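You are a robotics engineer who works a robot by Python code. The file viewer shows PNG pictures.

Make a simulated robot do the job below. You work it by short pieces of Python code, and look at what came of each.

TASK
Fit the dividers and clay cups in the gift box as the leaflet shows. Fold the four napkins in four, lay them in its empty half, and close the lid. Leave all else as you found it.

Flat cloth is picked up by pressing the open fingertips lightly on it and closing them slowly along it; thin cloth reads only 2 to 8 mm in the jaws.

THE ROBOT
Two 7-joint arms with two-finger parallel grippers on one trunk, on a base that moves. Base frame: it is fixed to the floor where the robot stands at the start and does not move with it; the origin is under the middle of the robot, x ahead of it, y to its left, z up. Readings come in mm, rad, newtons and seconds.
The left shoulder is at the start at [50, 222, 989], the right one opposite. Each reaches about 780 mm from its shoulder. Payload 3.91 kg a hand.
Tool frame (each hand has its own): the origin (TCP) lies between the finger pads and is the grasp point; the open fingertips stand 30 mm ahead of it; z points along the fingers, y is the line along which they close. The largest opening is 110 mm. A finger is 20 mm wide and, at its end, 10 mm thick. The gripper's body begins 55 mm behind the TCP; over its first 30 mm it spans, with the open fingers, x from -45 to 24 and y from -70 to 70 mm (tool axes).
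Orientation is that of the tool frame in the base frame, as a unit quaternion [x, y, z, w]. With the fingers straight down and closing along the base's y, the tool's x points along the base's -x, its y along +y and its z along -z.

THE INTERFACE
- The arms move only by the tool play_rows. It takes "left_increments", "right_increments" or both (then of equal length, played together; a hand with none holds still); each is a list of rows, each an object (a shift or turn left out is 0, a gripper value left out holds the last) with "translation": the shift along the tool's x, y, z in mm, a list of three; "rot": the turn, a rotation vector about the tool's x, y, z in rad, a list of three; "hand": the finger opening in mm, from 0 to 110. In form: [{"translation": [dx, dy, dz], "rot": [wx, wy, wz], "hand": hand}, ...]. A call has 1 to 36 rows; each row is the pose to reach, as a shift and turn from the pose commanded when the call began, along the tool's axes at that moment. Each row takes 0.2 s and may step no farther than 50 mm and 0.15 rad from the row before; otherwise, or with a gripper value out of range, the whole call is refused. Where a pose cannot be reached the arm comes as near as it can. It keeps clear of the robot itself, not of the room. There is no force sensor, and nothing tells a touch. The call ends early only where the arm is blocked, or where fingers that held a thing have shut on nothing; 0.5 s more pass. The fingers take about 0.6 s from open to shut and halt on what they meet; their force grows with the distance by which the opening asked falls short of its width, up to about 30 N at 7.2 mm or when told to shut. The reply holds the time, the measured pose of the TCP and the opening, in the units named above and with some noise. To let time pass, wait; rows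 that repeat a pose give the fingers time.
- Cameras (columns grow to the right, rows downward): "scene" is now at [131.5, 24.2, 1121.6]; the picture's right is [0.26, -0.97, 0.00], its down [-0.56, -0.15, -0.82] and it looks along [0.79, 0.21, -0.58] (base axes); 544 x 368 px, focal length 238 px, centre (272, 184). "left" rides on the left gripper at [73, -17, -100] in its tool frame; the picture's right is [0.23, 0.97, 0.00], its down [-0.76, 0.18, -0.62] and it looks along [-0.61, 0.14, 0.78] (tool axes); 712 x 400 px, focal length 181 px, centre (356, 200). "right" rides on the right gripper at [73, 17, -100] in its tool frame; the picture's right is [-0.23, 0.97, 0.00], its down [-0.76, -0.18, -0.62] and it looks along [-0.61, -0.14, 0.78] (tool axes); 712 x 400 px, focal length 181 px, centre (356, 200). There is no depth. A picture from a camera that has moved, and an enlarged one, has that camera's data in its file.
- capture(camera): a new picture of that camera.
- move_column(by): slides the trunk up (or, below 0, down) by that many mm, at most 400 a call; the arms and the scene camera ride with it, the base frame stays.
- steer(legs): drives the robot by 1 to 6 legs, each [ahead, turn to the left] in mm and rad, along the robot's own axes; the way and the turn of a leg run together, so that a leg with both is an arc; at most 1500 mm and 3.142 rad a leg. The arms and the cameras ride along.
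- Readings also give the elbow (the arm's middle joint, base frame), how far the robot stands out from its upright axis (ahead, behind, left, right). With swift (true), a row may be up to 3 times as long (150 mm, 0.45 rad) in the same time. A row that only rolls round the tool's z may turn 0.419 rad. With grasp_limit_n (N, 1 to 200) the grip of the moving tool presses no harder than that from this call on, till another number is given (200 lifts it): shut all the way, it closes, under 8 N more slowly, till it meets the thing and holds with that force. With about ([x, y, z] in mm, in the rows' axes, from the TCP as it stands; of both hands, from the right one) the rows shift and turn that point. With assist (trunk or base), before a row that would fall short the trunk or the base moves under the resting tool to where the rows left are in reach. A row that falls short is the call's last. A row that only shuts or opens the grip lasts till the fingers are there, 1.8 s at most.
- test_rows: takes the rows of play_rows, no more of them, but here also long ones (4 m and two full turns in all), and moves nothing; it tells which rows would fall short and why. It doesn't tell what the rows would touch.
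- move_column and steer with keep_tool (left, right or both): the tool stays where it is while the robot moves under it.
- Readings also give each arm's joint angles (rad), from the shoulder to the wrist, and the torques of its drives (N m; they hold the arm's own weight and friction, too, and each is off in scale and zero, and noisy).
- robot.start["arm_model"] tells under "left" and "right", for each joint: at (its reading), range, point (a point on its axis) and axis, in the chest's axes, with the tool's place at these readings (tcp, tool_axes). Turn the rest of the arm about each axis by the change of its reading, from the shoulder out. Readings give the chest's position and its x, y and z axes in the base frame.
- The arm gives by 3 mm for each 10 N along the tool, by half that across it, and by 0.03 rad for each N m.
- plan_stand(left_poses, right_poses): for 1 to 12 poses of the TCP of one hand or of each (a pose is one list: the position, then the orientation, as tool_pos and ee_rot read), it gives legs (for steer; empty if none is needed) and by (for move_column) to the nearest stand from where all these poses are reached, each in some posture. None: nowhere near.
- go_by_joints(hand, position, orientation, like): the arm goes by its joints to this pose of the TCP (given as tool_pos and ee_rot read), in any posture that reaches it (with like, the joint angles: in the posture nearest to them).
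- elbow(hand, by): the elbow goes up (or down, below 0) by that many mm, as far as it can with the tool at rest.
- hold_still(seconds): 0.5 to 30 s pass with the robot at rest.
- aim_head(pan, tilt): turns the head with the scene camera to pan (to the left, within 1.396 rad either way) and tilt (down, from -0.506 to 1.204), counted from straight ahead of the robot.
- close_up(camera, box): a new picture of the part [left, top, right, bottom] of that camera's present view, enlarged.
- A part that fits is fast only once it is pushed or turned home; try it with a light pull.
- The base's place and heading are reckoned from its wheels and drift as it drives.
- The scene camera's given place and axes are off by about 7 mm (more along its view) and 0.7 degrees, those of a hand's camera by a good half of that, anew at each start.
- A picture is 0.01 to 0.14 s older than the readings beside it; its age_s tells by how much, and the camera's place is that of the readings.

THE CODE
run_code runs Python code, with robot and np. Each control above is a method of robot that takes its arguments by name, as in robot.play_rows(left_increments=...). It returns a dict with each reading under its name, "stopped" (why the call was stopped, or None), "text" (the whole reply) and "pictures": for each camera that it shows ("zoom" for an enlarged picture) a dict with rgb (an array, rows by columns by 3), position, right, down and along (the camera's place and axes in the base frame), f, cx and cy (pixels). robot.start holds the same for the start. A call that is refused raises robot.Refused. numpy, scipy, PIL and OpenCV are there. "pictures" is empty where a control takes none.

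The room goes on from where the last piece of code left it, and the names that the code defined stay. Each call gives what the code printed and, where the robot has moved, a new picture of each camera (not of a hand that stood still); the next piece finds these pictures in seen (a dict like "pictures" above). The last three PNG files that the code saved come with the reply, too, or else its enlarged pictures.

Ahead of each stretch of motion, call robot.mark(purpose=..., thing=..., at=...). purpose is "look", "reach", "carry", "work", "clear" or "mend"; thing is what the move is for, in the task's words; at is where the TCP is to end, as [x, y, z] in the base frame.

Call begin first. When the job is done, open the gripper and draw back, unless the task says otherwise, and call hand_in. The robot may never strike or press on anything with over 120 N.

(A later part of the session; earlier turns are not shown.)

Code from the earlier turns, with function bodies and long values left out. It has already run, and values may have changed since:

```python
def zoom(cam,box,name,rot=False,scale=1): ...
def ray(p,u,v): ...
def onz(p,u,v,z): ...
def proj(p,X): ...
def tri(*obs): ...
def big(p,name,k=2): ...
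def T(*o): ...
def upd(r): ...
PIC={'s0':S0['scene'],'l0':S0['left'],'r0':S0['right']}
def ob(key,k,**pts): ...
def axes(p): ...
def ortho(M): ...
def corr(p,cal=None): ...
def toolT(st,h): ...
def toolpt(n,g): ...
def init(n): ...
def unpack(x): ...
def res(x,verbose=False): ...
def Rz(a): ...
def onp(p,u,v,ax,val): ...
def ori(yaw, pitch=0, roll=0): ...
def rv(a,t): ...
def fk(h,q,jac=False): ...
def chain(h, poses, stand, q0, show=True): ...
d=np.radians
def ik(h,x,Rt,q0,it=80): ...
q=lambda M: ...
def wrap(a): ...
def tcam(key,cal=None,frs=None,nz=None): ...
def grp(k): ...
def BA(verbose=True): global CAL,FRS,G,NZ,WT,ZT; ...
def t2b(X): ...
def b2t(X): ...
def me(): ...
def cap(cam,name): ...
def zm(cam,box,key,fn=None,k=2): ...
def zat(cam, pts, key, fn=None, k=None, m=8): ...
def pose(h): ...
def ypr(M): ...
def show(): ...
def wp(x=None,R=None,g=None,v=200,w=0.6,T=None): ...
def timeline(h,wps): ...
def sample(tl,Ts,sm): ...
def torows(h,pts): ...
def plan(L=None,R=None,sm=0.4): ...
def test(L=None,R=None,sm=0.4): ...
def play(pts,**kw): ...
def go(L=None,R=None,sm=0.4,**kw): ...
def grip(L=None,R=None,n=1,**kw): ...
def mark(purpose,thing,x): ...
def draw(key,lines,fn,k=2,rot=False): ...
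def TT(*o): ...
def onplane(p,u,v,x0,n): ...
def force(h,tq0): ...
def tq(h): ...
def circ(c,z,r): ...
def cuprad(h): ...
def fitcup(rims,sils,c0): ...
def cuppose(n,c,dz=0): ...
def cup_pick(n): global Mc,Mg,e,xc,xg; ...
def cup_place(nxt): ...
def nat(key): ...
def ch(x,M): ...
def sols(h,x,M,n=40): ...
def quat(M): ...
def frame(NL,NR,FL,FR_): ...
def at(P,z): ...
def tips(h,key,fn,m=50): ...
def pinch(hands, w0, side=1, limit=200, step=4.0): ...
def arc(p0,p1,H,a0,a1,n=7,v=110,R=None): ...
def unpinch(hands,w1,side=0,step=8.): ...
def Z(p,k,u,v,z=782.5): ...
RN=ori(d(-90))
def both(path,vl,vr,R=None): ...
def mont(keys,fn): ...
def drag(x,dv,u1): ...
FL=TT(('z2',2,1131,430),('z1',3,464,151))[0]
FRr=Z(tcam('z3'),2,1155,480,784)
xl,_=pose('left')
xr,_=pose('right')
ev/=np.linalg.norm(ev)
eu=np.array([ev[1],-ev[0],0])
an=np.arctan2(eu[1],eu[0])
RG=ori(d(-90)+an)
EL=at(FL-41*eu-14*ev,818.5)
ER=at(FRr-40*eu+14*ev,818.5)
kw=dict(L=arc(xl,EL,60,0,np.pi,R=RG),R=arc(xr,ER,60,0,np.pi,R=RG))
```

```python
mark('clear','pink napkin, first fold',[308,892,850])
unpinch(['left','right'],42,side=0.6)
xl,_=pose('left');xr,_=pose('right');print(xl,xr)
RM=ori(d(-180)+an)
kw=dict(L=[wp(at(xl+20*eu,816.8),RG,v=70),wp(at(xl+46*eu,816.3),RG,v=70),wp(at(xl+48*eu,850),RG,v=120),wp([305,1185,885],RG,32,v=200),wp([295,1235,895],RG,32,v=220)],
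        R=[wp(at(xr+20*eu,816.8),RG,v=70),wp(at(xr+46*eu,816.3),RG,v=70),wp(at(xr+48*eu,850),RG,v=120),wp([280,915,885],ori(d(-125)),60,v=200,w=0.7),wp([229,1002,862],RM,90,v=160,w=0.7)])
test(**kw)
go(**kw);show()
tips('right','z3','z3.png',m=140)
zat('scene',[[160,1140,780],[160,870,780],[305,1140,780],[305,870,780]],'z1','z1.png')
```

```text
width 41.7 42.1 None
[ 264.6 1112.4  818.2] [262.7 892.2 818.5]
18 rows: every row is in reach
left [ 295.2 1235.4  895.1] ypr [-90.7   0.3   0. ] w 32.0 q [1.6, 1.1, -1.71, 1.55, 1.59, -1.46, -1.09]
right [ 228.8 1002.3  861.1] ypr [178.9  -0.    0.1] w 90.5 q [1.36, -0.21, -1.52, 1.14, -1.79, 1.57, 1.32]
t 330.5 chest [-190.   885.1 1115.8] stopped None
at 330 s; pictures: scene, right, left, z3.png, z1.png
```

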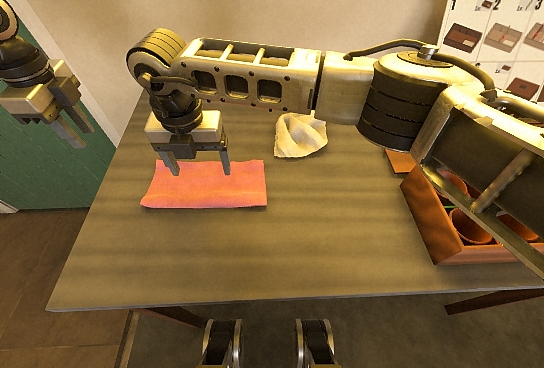

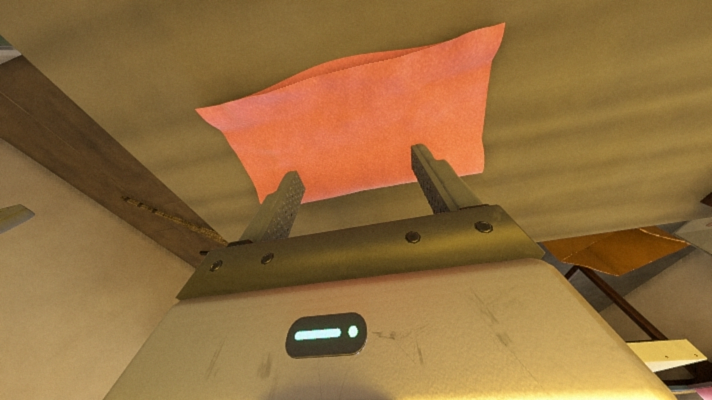

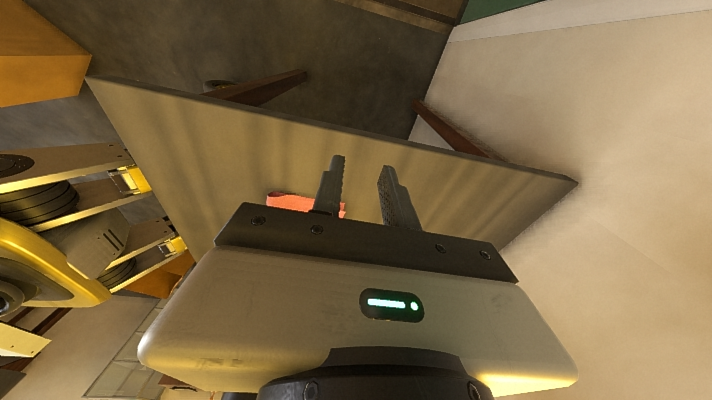

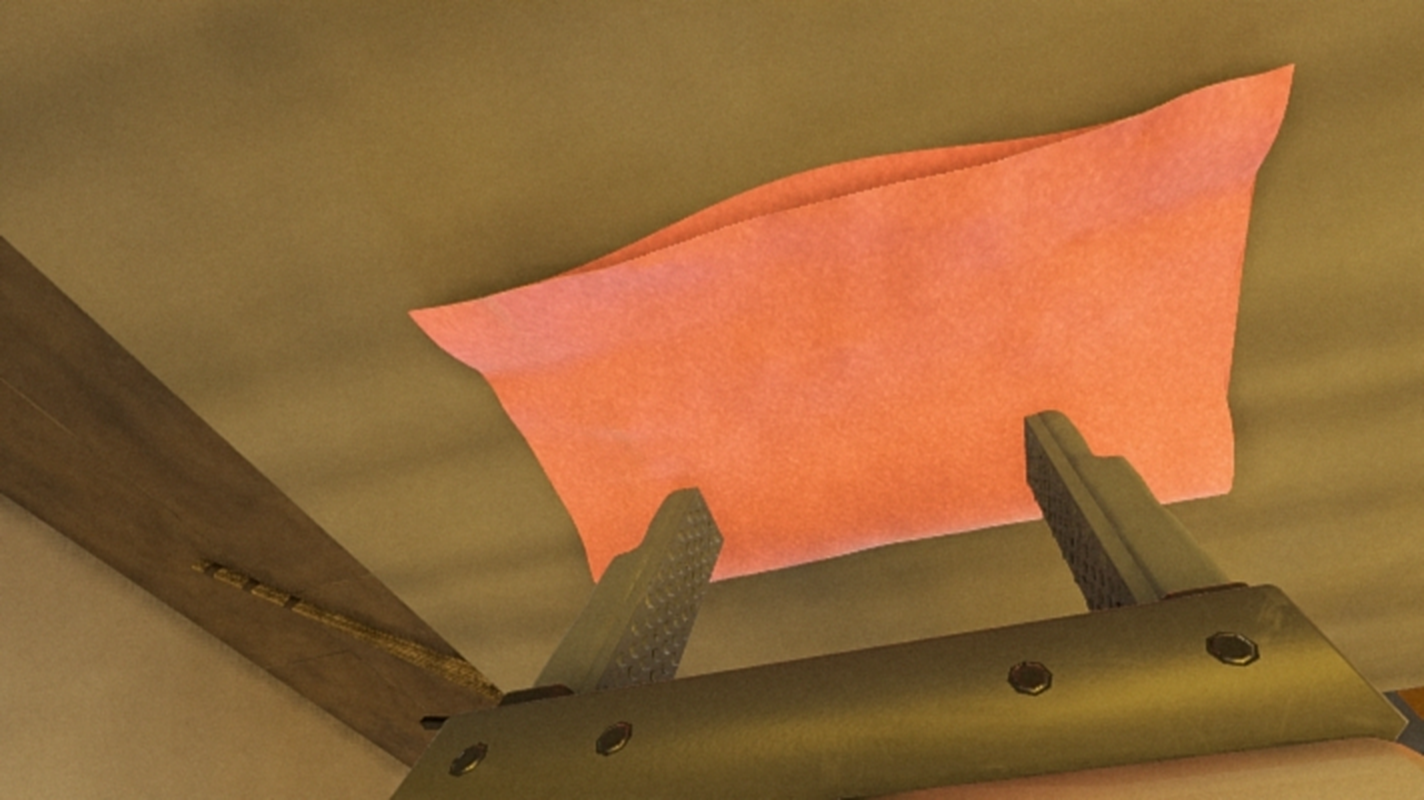

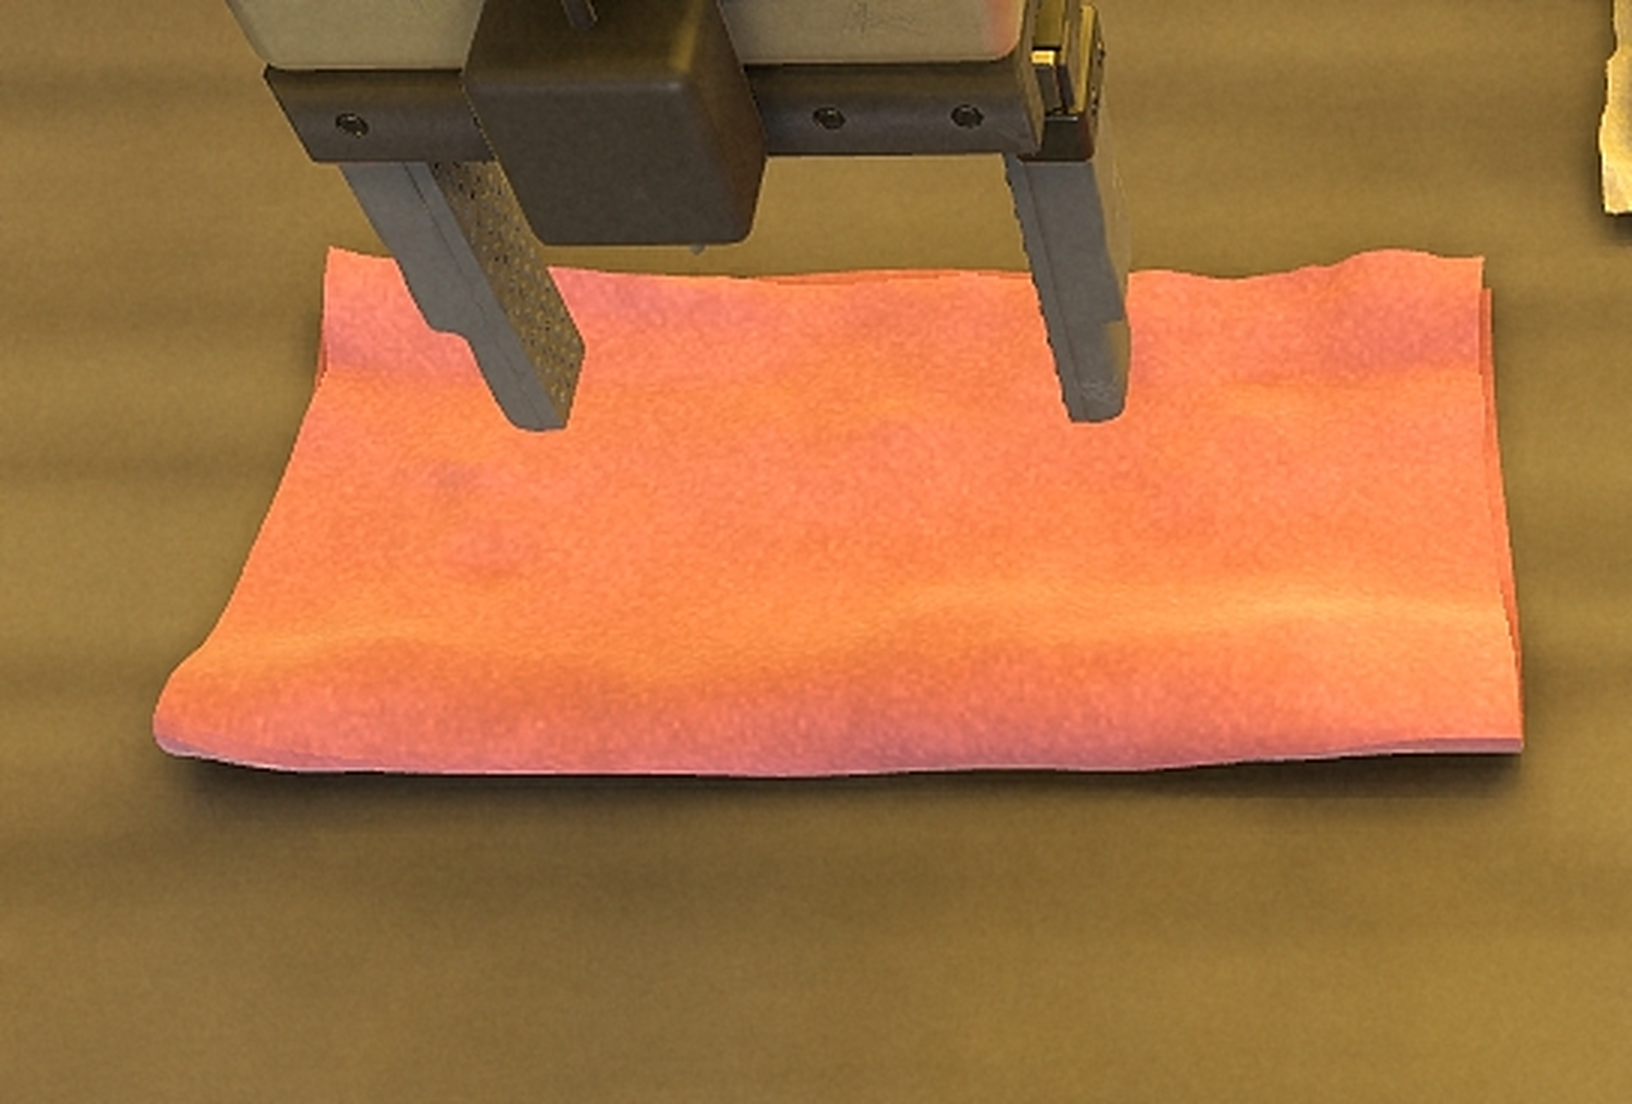

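```python
s_=tcam('z1')
NR=TT(('z1',3,1523,745),('z3',2,1231,492))[0];NL=Z(s_,3,156,735,NR[2]);FL=TT(('z1',3,329,247),('z3',2,408,311))[0];FRr=TT(('z1',3,1483,257),('z3',2,1294,64))[0]
print(NL,NR,FL,FRr)
eu,ev,an=frame(NL,NR,FL,FRr);n_=(NL+NR)/2;f_=(FL+FRr)/2;print(np.degrees(an),n_,f_)
P=n_+57*eu;print(P);assert abs(P[1]-1003)<6 and abs(P[0]-229)<8
RM=ori(d(-180)+an)
tq0=tq('right')
mark('reach','pink napkin, middle',at(P,808))
go(R=[wp(at(P,824),RM,90,v=100),wp(at(P,808),RM,90,v=45)]);print(force('right',tq0));show()
mark('work','pink napkin, second fold',at(P,860))
pinch(['right'],90,side=0,step=5)
x,M=pose('right')
go(R=[wp([x[0],x[1],860],RM,v=60)]);show()
tips('right','z3','z3.png',m=110)
zat('scene',[[160,1100,780],[160,900,780],[305,1100,780],[305,900,780]],'z1','z1.png')
```

```text
[ 181.8 1128.1  790.7] [169.3 875.1 790.7] [ 296.4 1121.2  796.8] [290.5 879.8 788.6]
-2.132548355955118 [ 175.6 1001.6  790.7] [ 293.4 1000.5  792.7]
[232.5 999.5 790.7]
right off by [0.7 0.  3.6] 0.1 deg
[ 0.   3.1 -8.2]
left [ 294.8 1234.9  895.5] ypr [-90.9   0.2   0. ] w 32.0 q [1.6, 1.1, -1.71, 1.55, 1.59, -1.46, -1.09]
right [233.2 999.6 811.6] ypr [177.9   0.   -0.1] w 90.5 q [1.28, -0.22, -1.59, 1.07, -1.84, 1.48, 1.3]
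t 331.8 chest [-190.6  884.7 1116. ] stopped None
width 32.0 2.7 None
right off by [-0.8 -0.4 -2.9] 0.3 deg
left [ 295.8 1235.   895.2] ypr [-90.9   0.3   0. ] w 32.0 q [1.6, 1.09, -1.71, 1.55, 1.59, -1.46, -1.09]
right [232.8 999.8 857.1] ypr [177.7  -0.    0.2] w 2.7 q [1.36, -0.21, -1.53, 1.13, -1.79, 1.56, 1.33]
t 338.8 chest [-190.1  885.  1115.8] stopped None
at 339 s; pictures: scene, right, z3.png, z1.png
```

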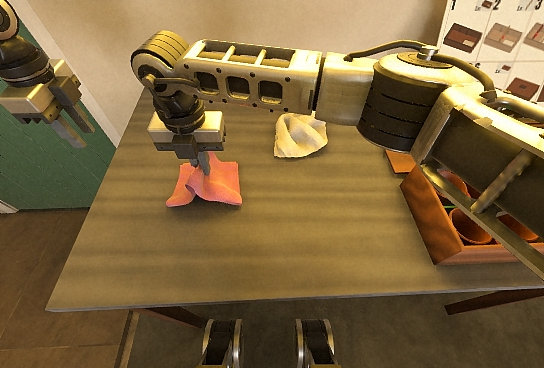

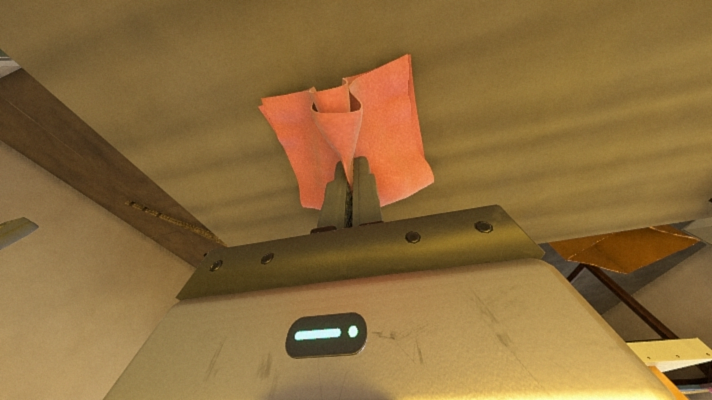

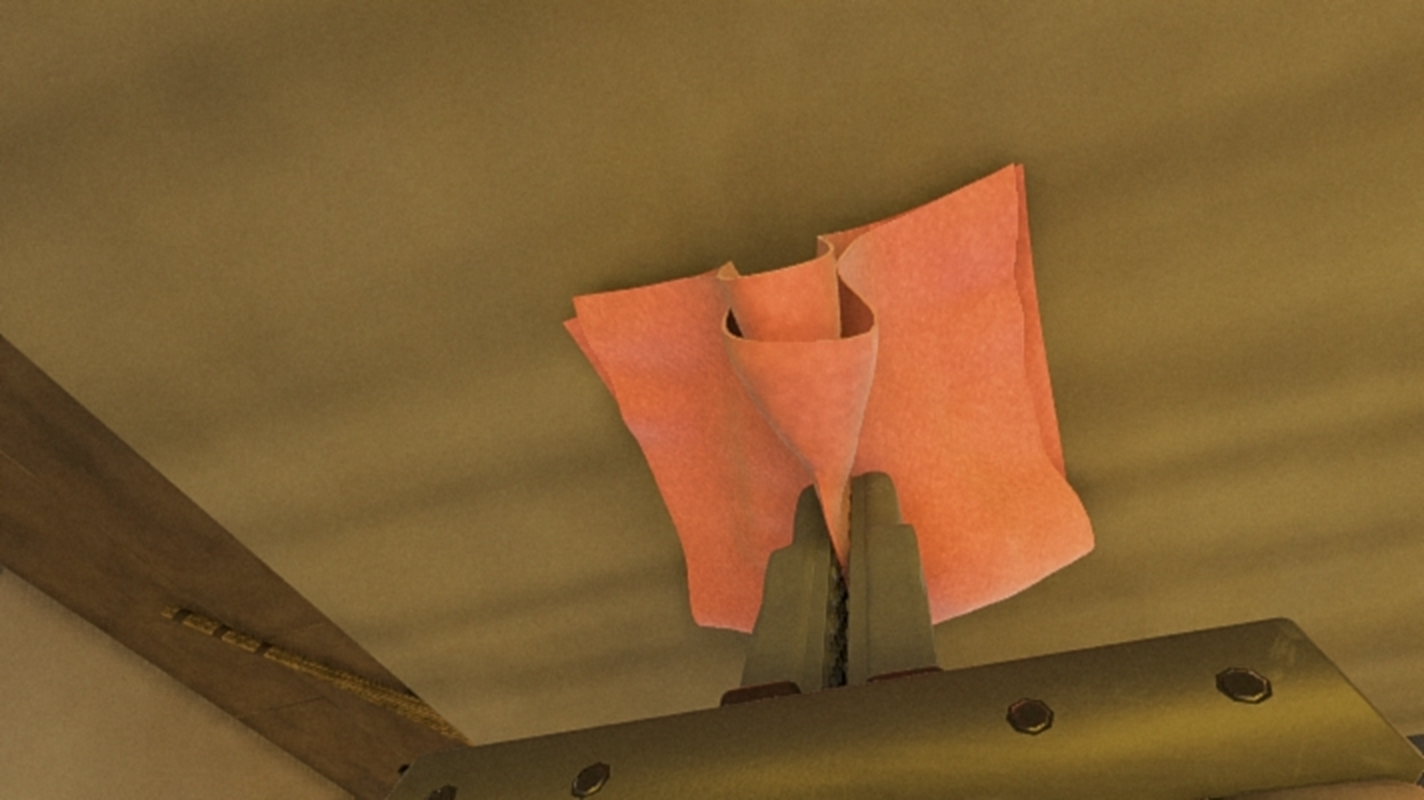

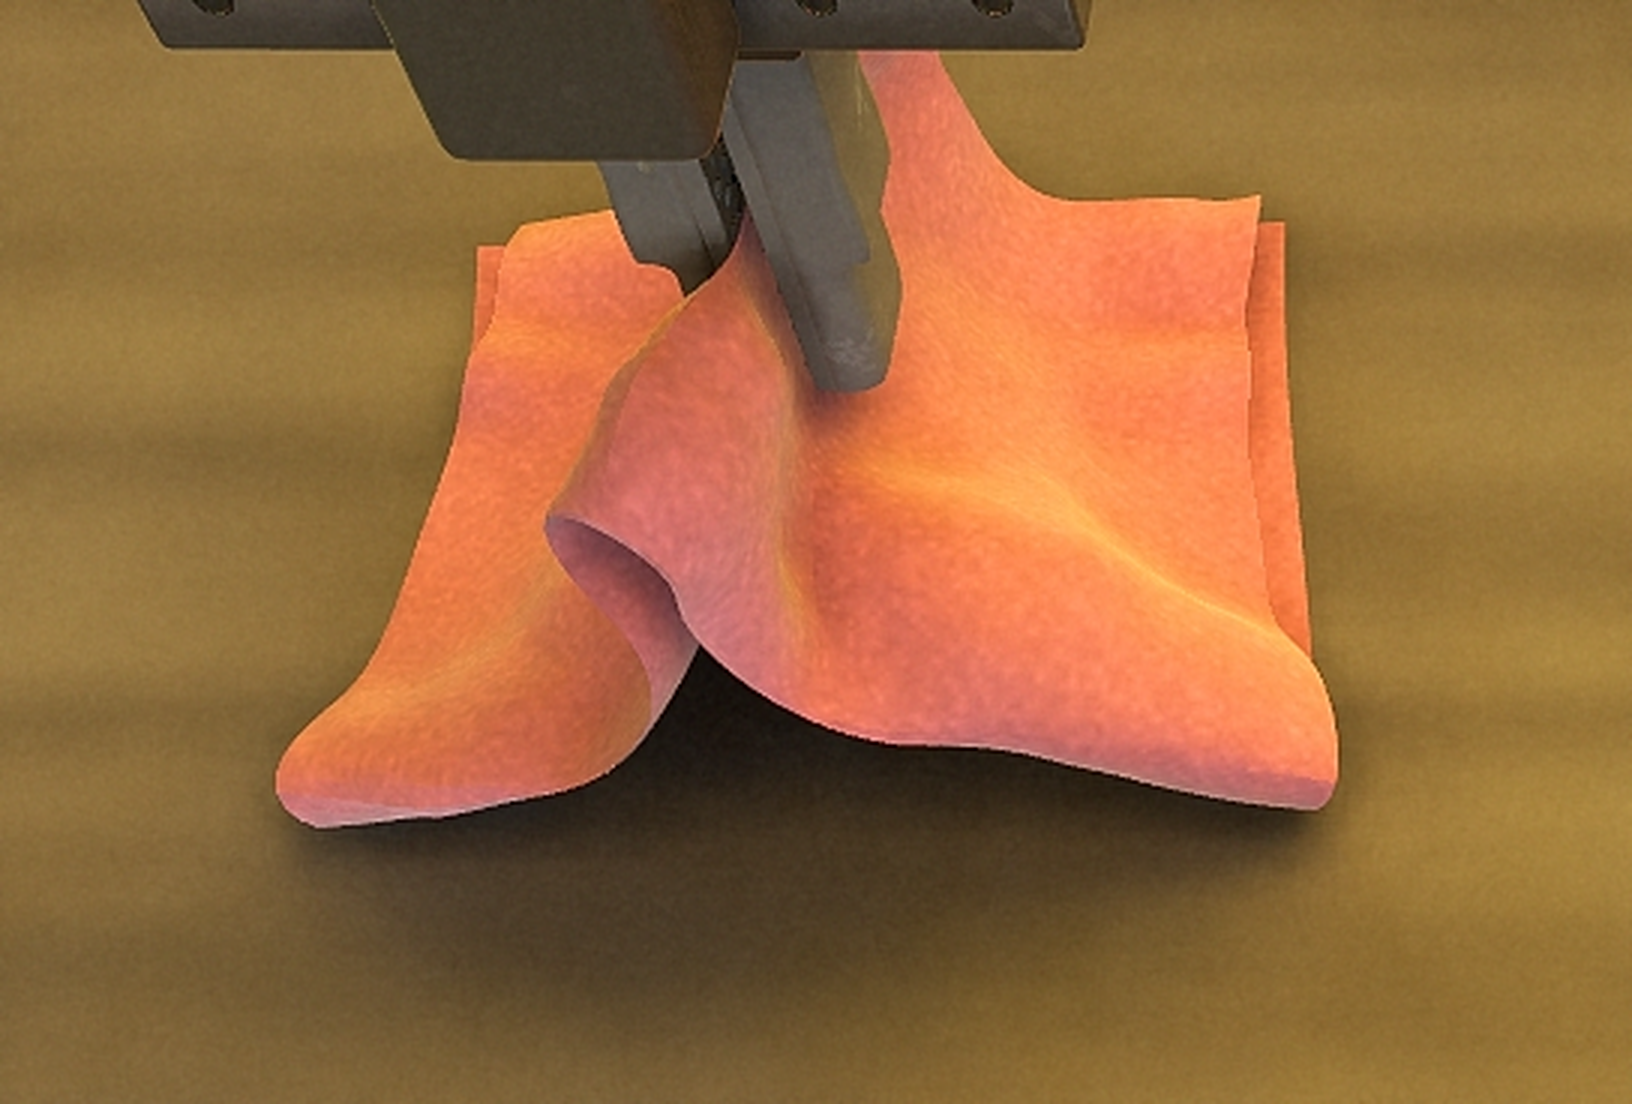

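```python
V=329
W_=[wp([230,992,915],RM,v=100),wp([205,880,968],ori(d(-168)),v=190),wp([185,660,988],ori(d(-128)),v=220),wp([215,420,992],ori(d(-95)),v=220),wp([238,V+4,972],RN,v=180),wp([250,V,925],RN,v=120),wp([212,V,909],RN,v=100),wp([177,V,893],RN,v=100),wp([148,V,869],RN,v=90),wp([114,V,851],RN,v=70)]
test(R=W_)
mark('carry','pink napkin',[110,V,848])
go(R=W_);show()
tips('right','z3','z3.png',m=110)
zat('scene',[[40,430,780],[40,240,780],[215,430,860],[215,240,860]],'z1','z1.png')
```

```text
33 rows: every row is in reach
right off by [-0.   0.1 -3.8] 0.4 deg
left [ 295.8 1235.   895.1] ypr [-90.9   0.3   0. ] w 32.0 q [1.63, 1.09, -1.75, 1.54, 1.61, -1.44, -1.09]
right [114.  329.1 847.2] ypr [-90.2  -0.4   0.1] w 2.7 q [1.12, 1.64, -1.41, 1.62, -1.55, 1.28, -1.62]
t 345.8 chest [-190.   885.1 1116.8] stopped None
at 346 s; pictures: scene, right, z3.png, z1.png
```

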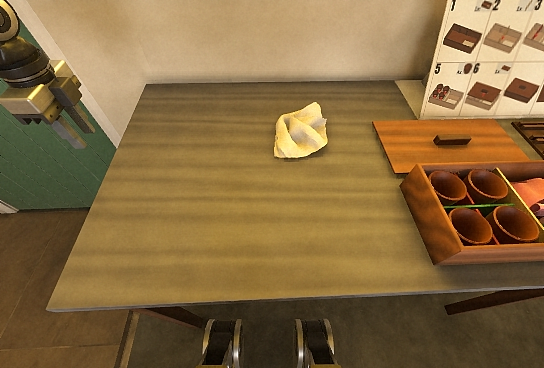

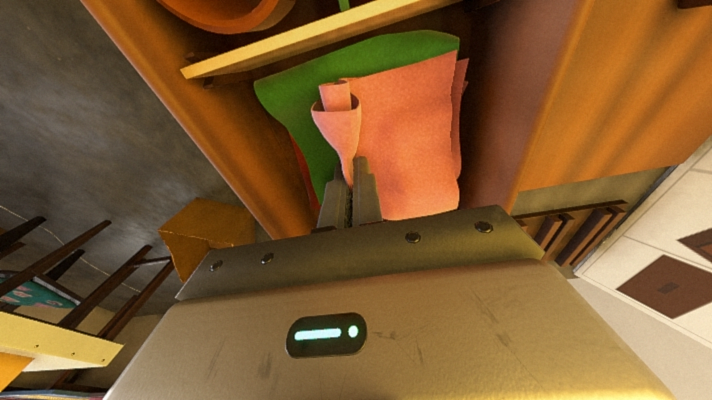

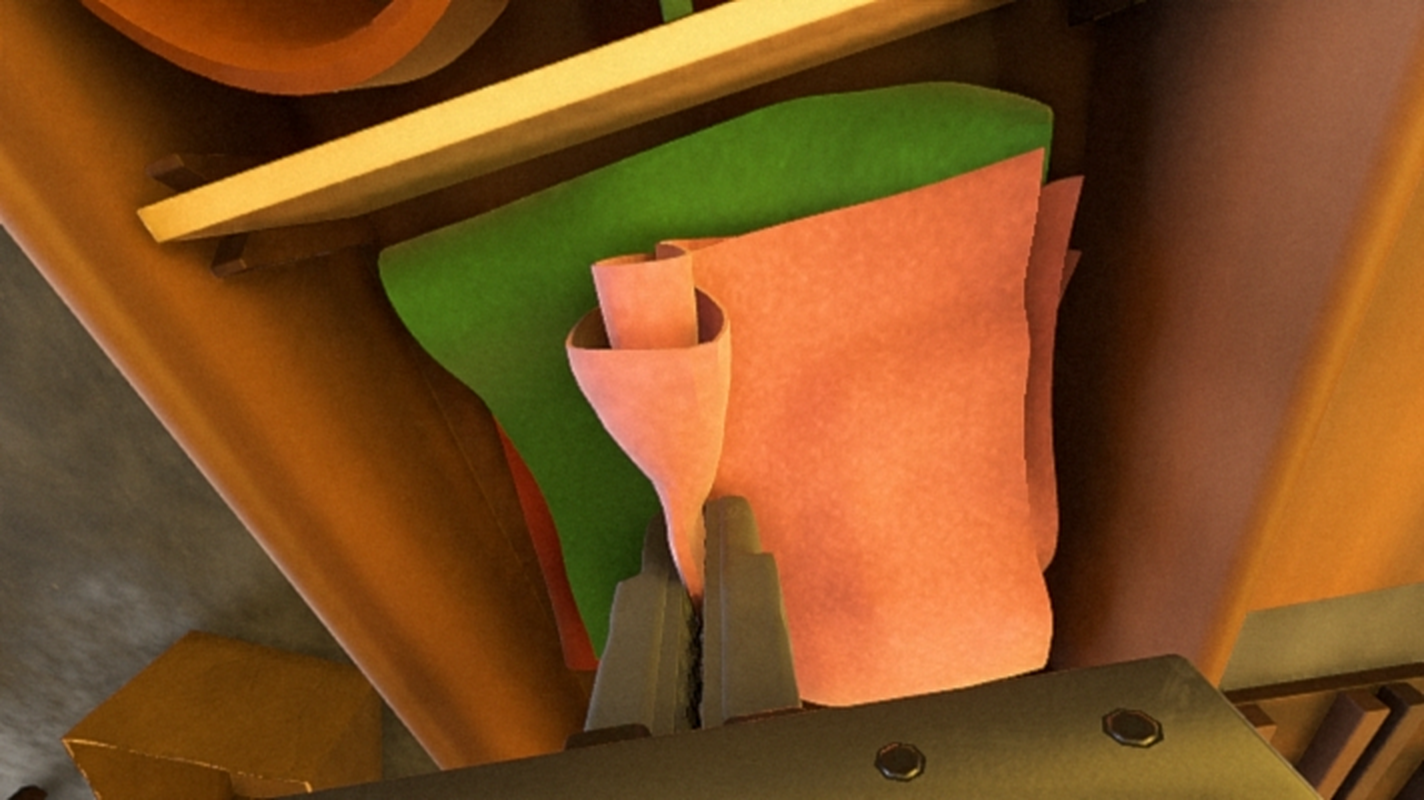

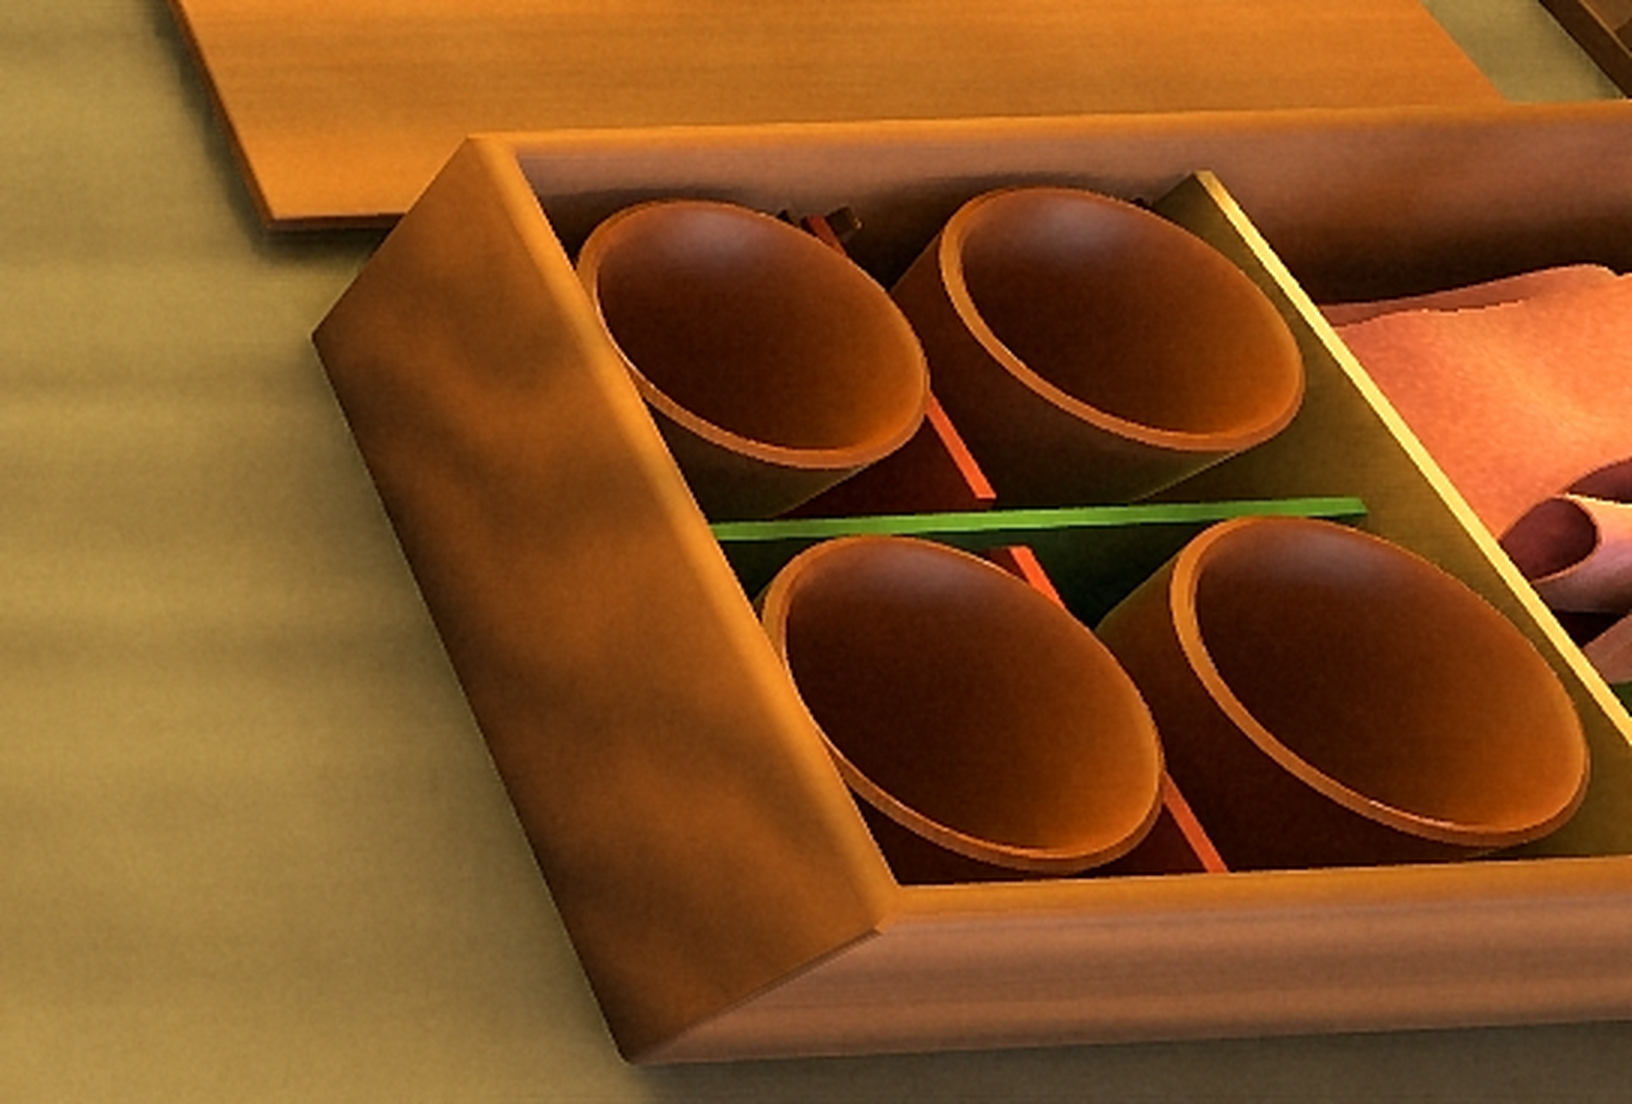

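```python
go(R=[wp([111,V,842],RN,v=50)])
mark('clear','pink napkin',[82,V,918])
unpinch(['right'],30,side=-1,step=7)
x,M=pose('right');print(x)
go(R=[wp([x[0]-14,V,840],RN,v=50),wp([x[0]-17,V,864],RN,v=80),wp([x[0]-12,V,920],RN,v=130)]);show()
zat('right',[[49,411,786],[49,253,786],[209,411,786],[209,253,786]],'z3','z3.png',m=15)
zat('scene',[[40,430,780],[40,240,780],[215,430,860],[215,240,860]],'z1','z1.png')
```

```text
width 32.0 29.6 None
[ 96.7 328.6 842.3]
left [ 295.8 1235.   895.1] ypr [-90.9   0.3   0. ] w 32.0 q [1.63, 1.09, -1.75, 1.54, 1.6, -1.44, -1.09]
right [ 84.7 329.1 920. ] ypr [-90.1   0.2  -0.2] w 29.6 q [1.15, 1.78, -1.26, 1.75, -1.51, 1.46, -1.63]
t 349.9 chest [-190.1  885.  1116.8] stopped None
at 350 s; pictures: scene, right, z3.png, z1.png
```

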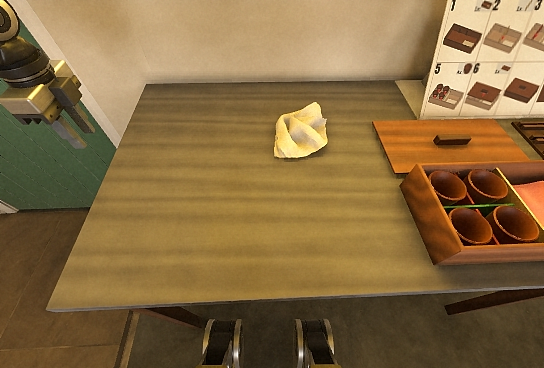

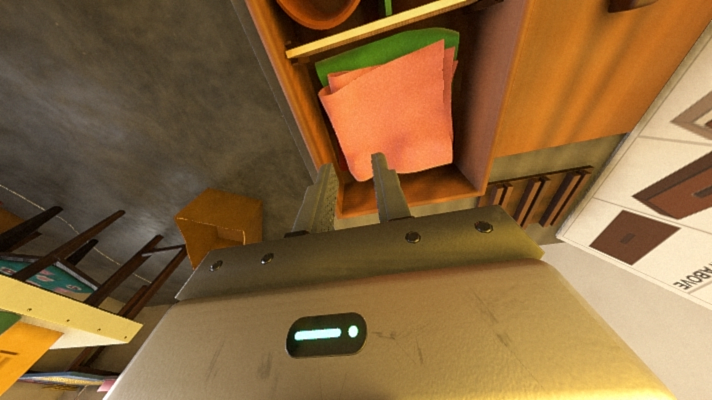

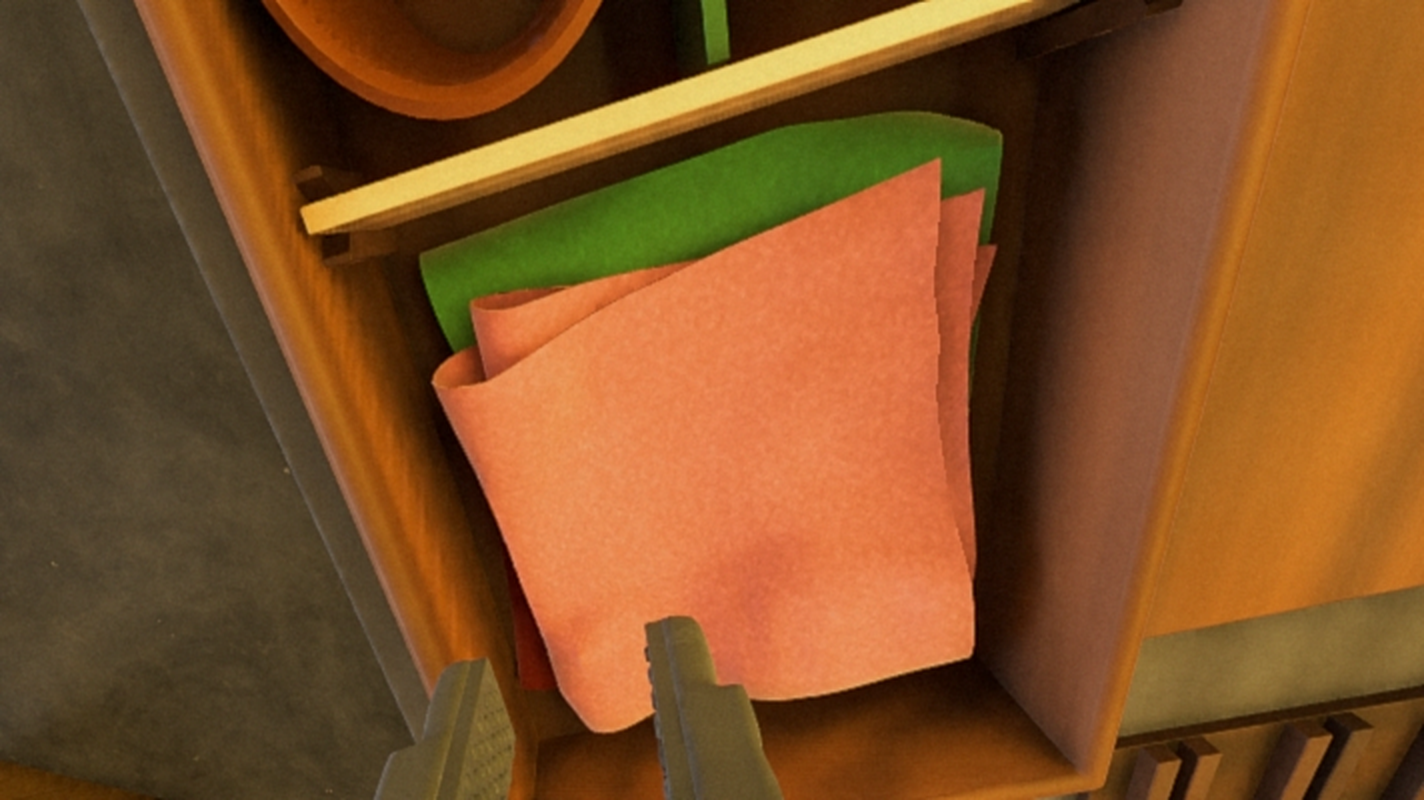

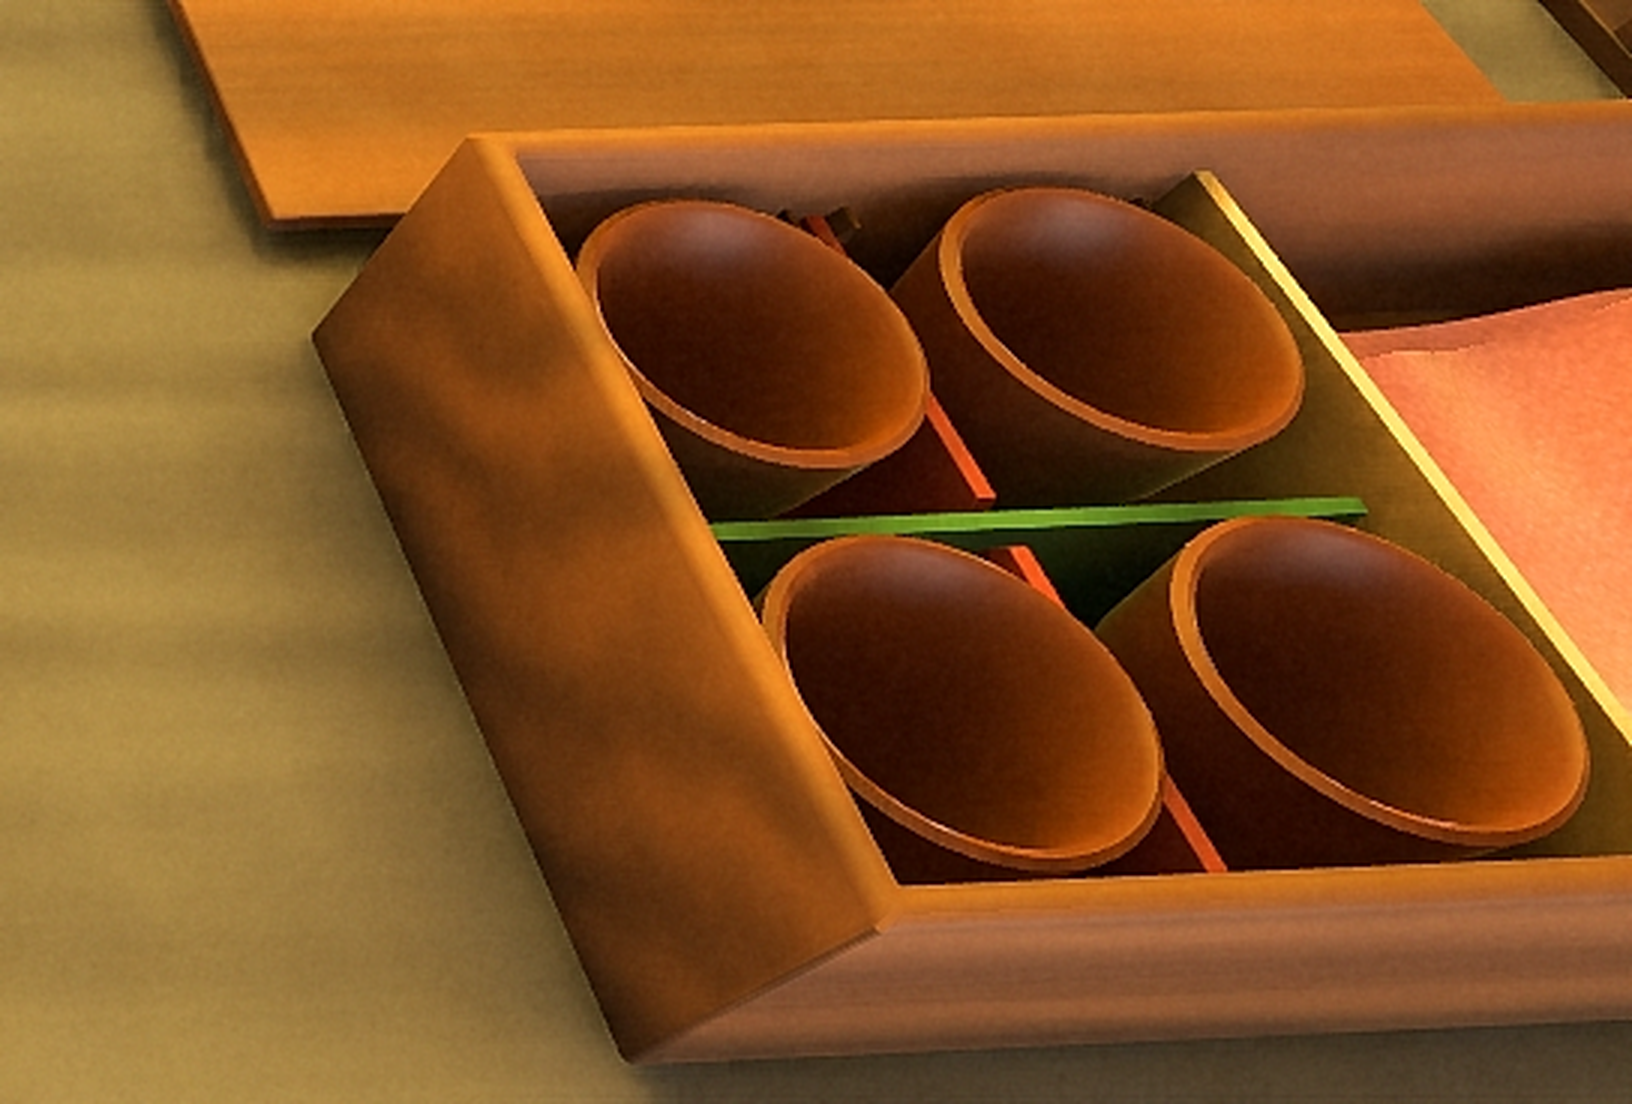

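```python
zat('scene',[[295,875,780],[295,690,780],[510,875,800],[510,690,800]],'y1','z1.png')
big(PIC['l21_y'],'z2.png',2)
YA=np.array([307.4,852.5,783]);YB=np.array([423.7,706.2,795.5])
print(proj(tcam('y1'),np.array([YA,YB]))*3)
```

```text
[[ 430.2  921.4]
 [1153.7  407.3]]
at 350 s; pictures: z1.png, z2.png
```

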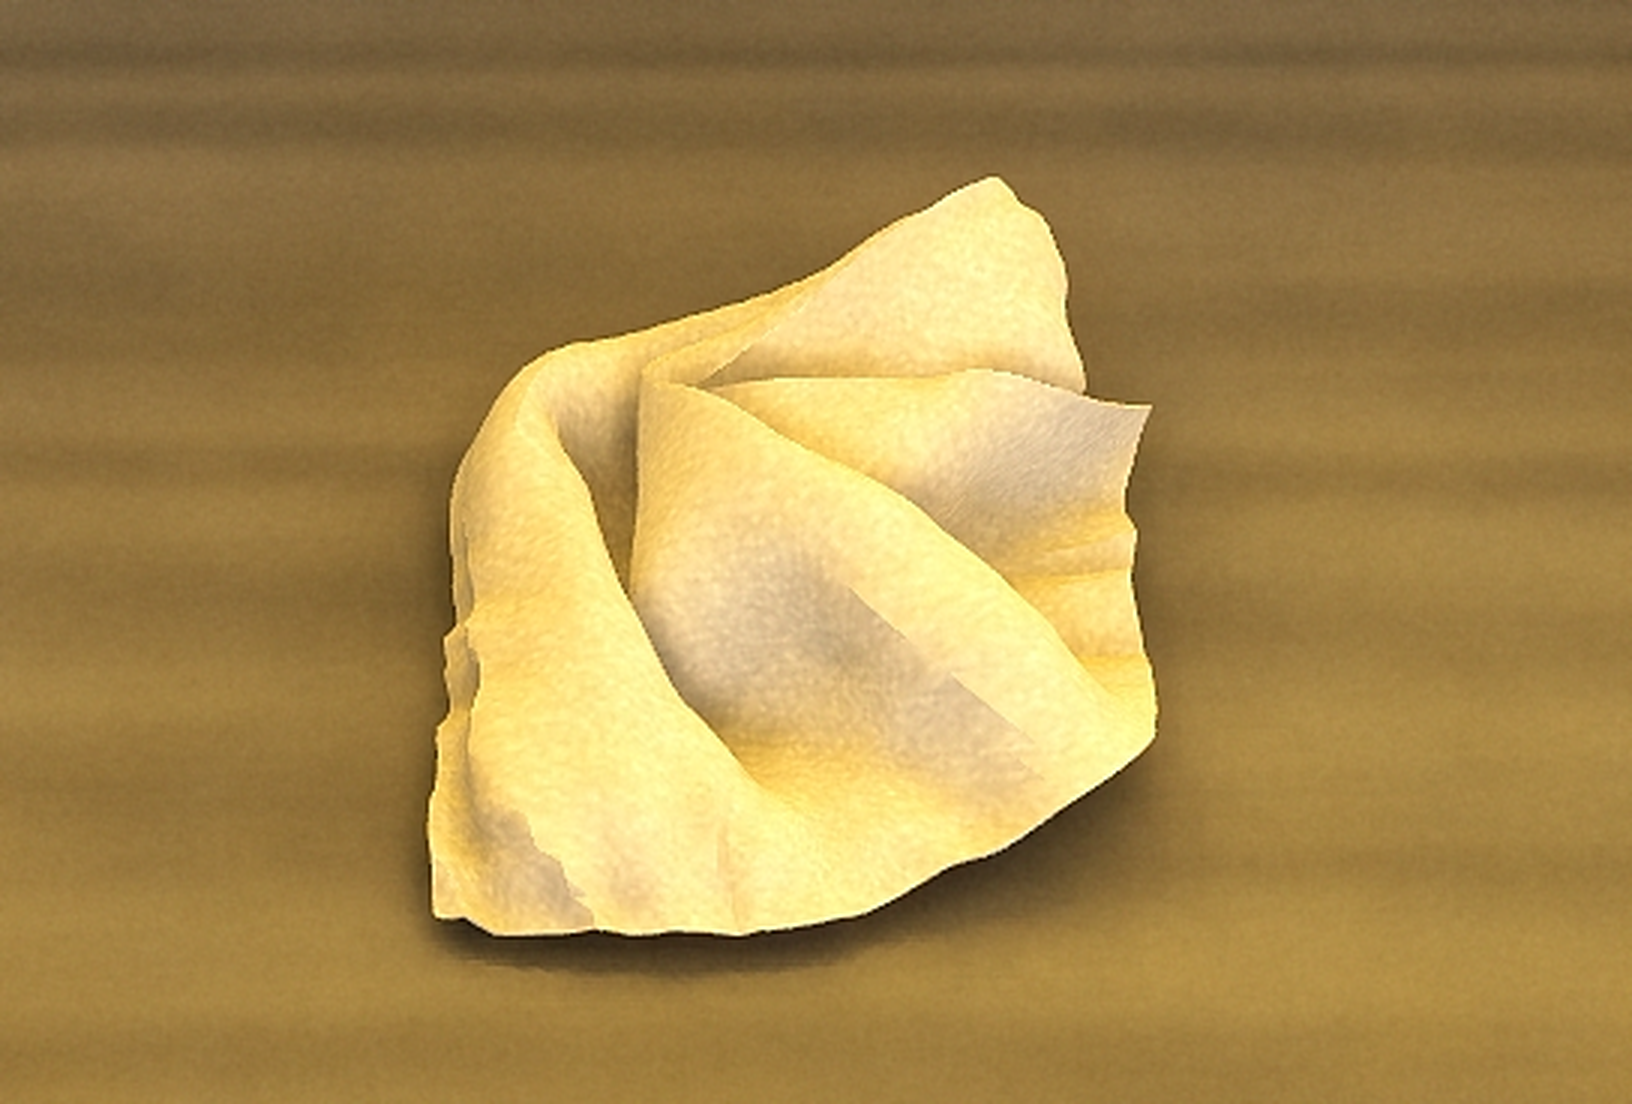

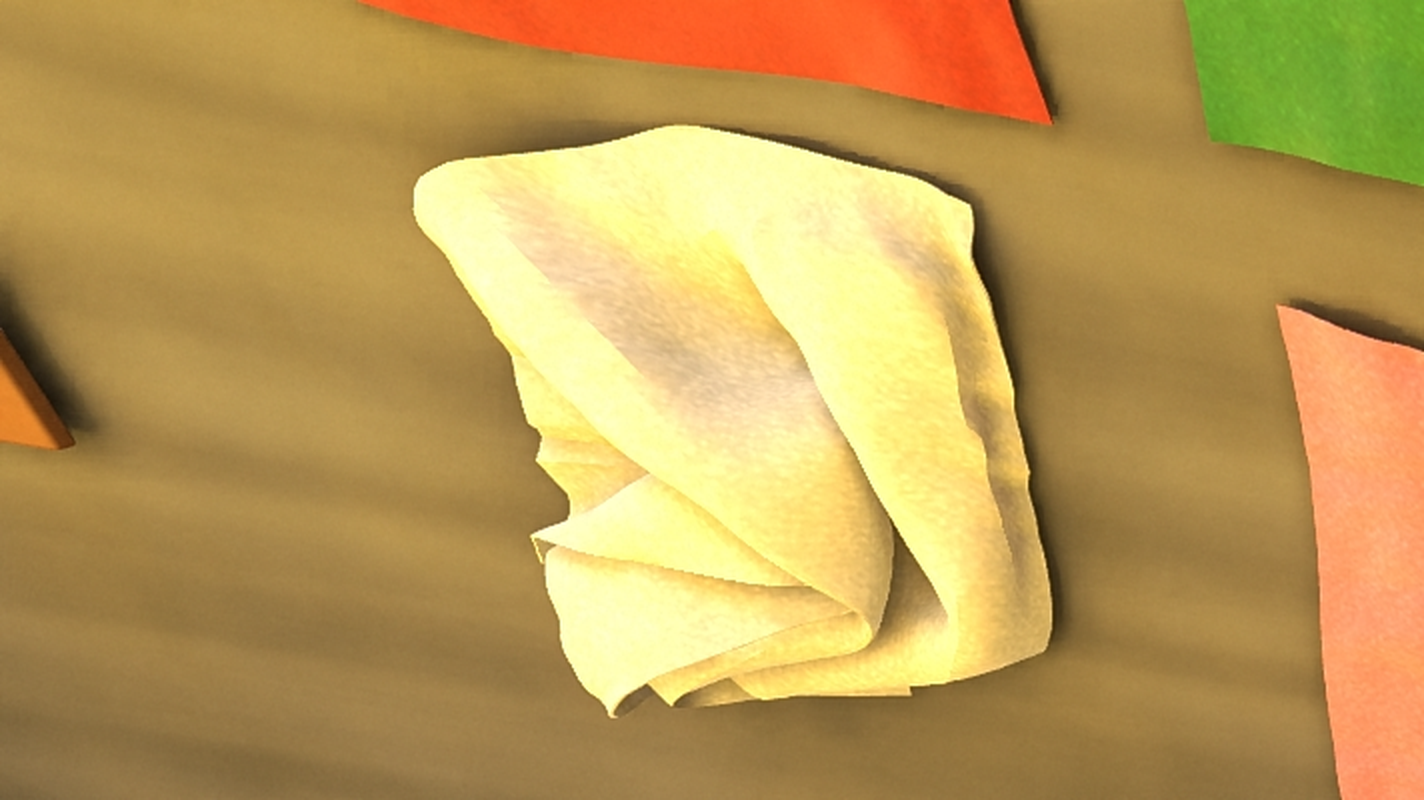

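```python
kw=dict(R=[wp([120,420,945],RN,32,v=220),wp([250,600,930],RN,32,v=220),wp([320,665,900],RN,32,v=160)],
        L=[wp([305,1120,905],RN,32,v=220),wp([322,930,895],RN,32,v=220),wp([330,860,880],RN,32,v=160)])
test(**kw)
mark('reach','yellow napkin, corners',[333,838,809])
go(**kw);show()
zat('left',[[295,875,780],[295,790,780],[480,875,800],[480,760,820]],'y2','z2.png')
zat('right',[[330,770,800],[330,690,780],[510,770,800],[510,690,800]],'y3','z3.png')
zat('right',[YB+[-35,30,0],YB+[35,30,0],YB+[35,-20,0],YB+[-35,-20,0]],'y4','z1.png')
```

```text
13 rows: every row is in reach
left off by [-1.2 -0.4 -1.9] 0.5 deg
left [328.8 859.6 878.1] ypr [-90.4  -0.2  -0.1] w 32.0 q [1.53, 0.08, -1.69, 1.07, 1.6, -1.45, -0.54]
right [320.  665.5 900.4] ypr [-90.1  -0.3  -0.2] w 32.8 q [1.32, 0.62, -1.27, 1.42, -1.79, 1.69, -0.86]
t 353.0 chest [-190.1  885.  1116.6] stopped None
at 353 s; pictures: scene, right, left, z2.png, z3.png, z1.png
```

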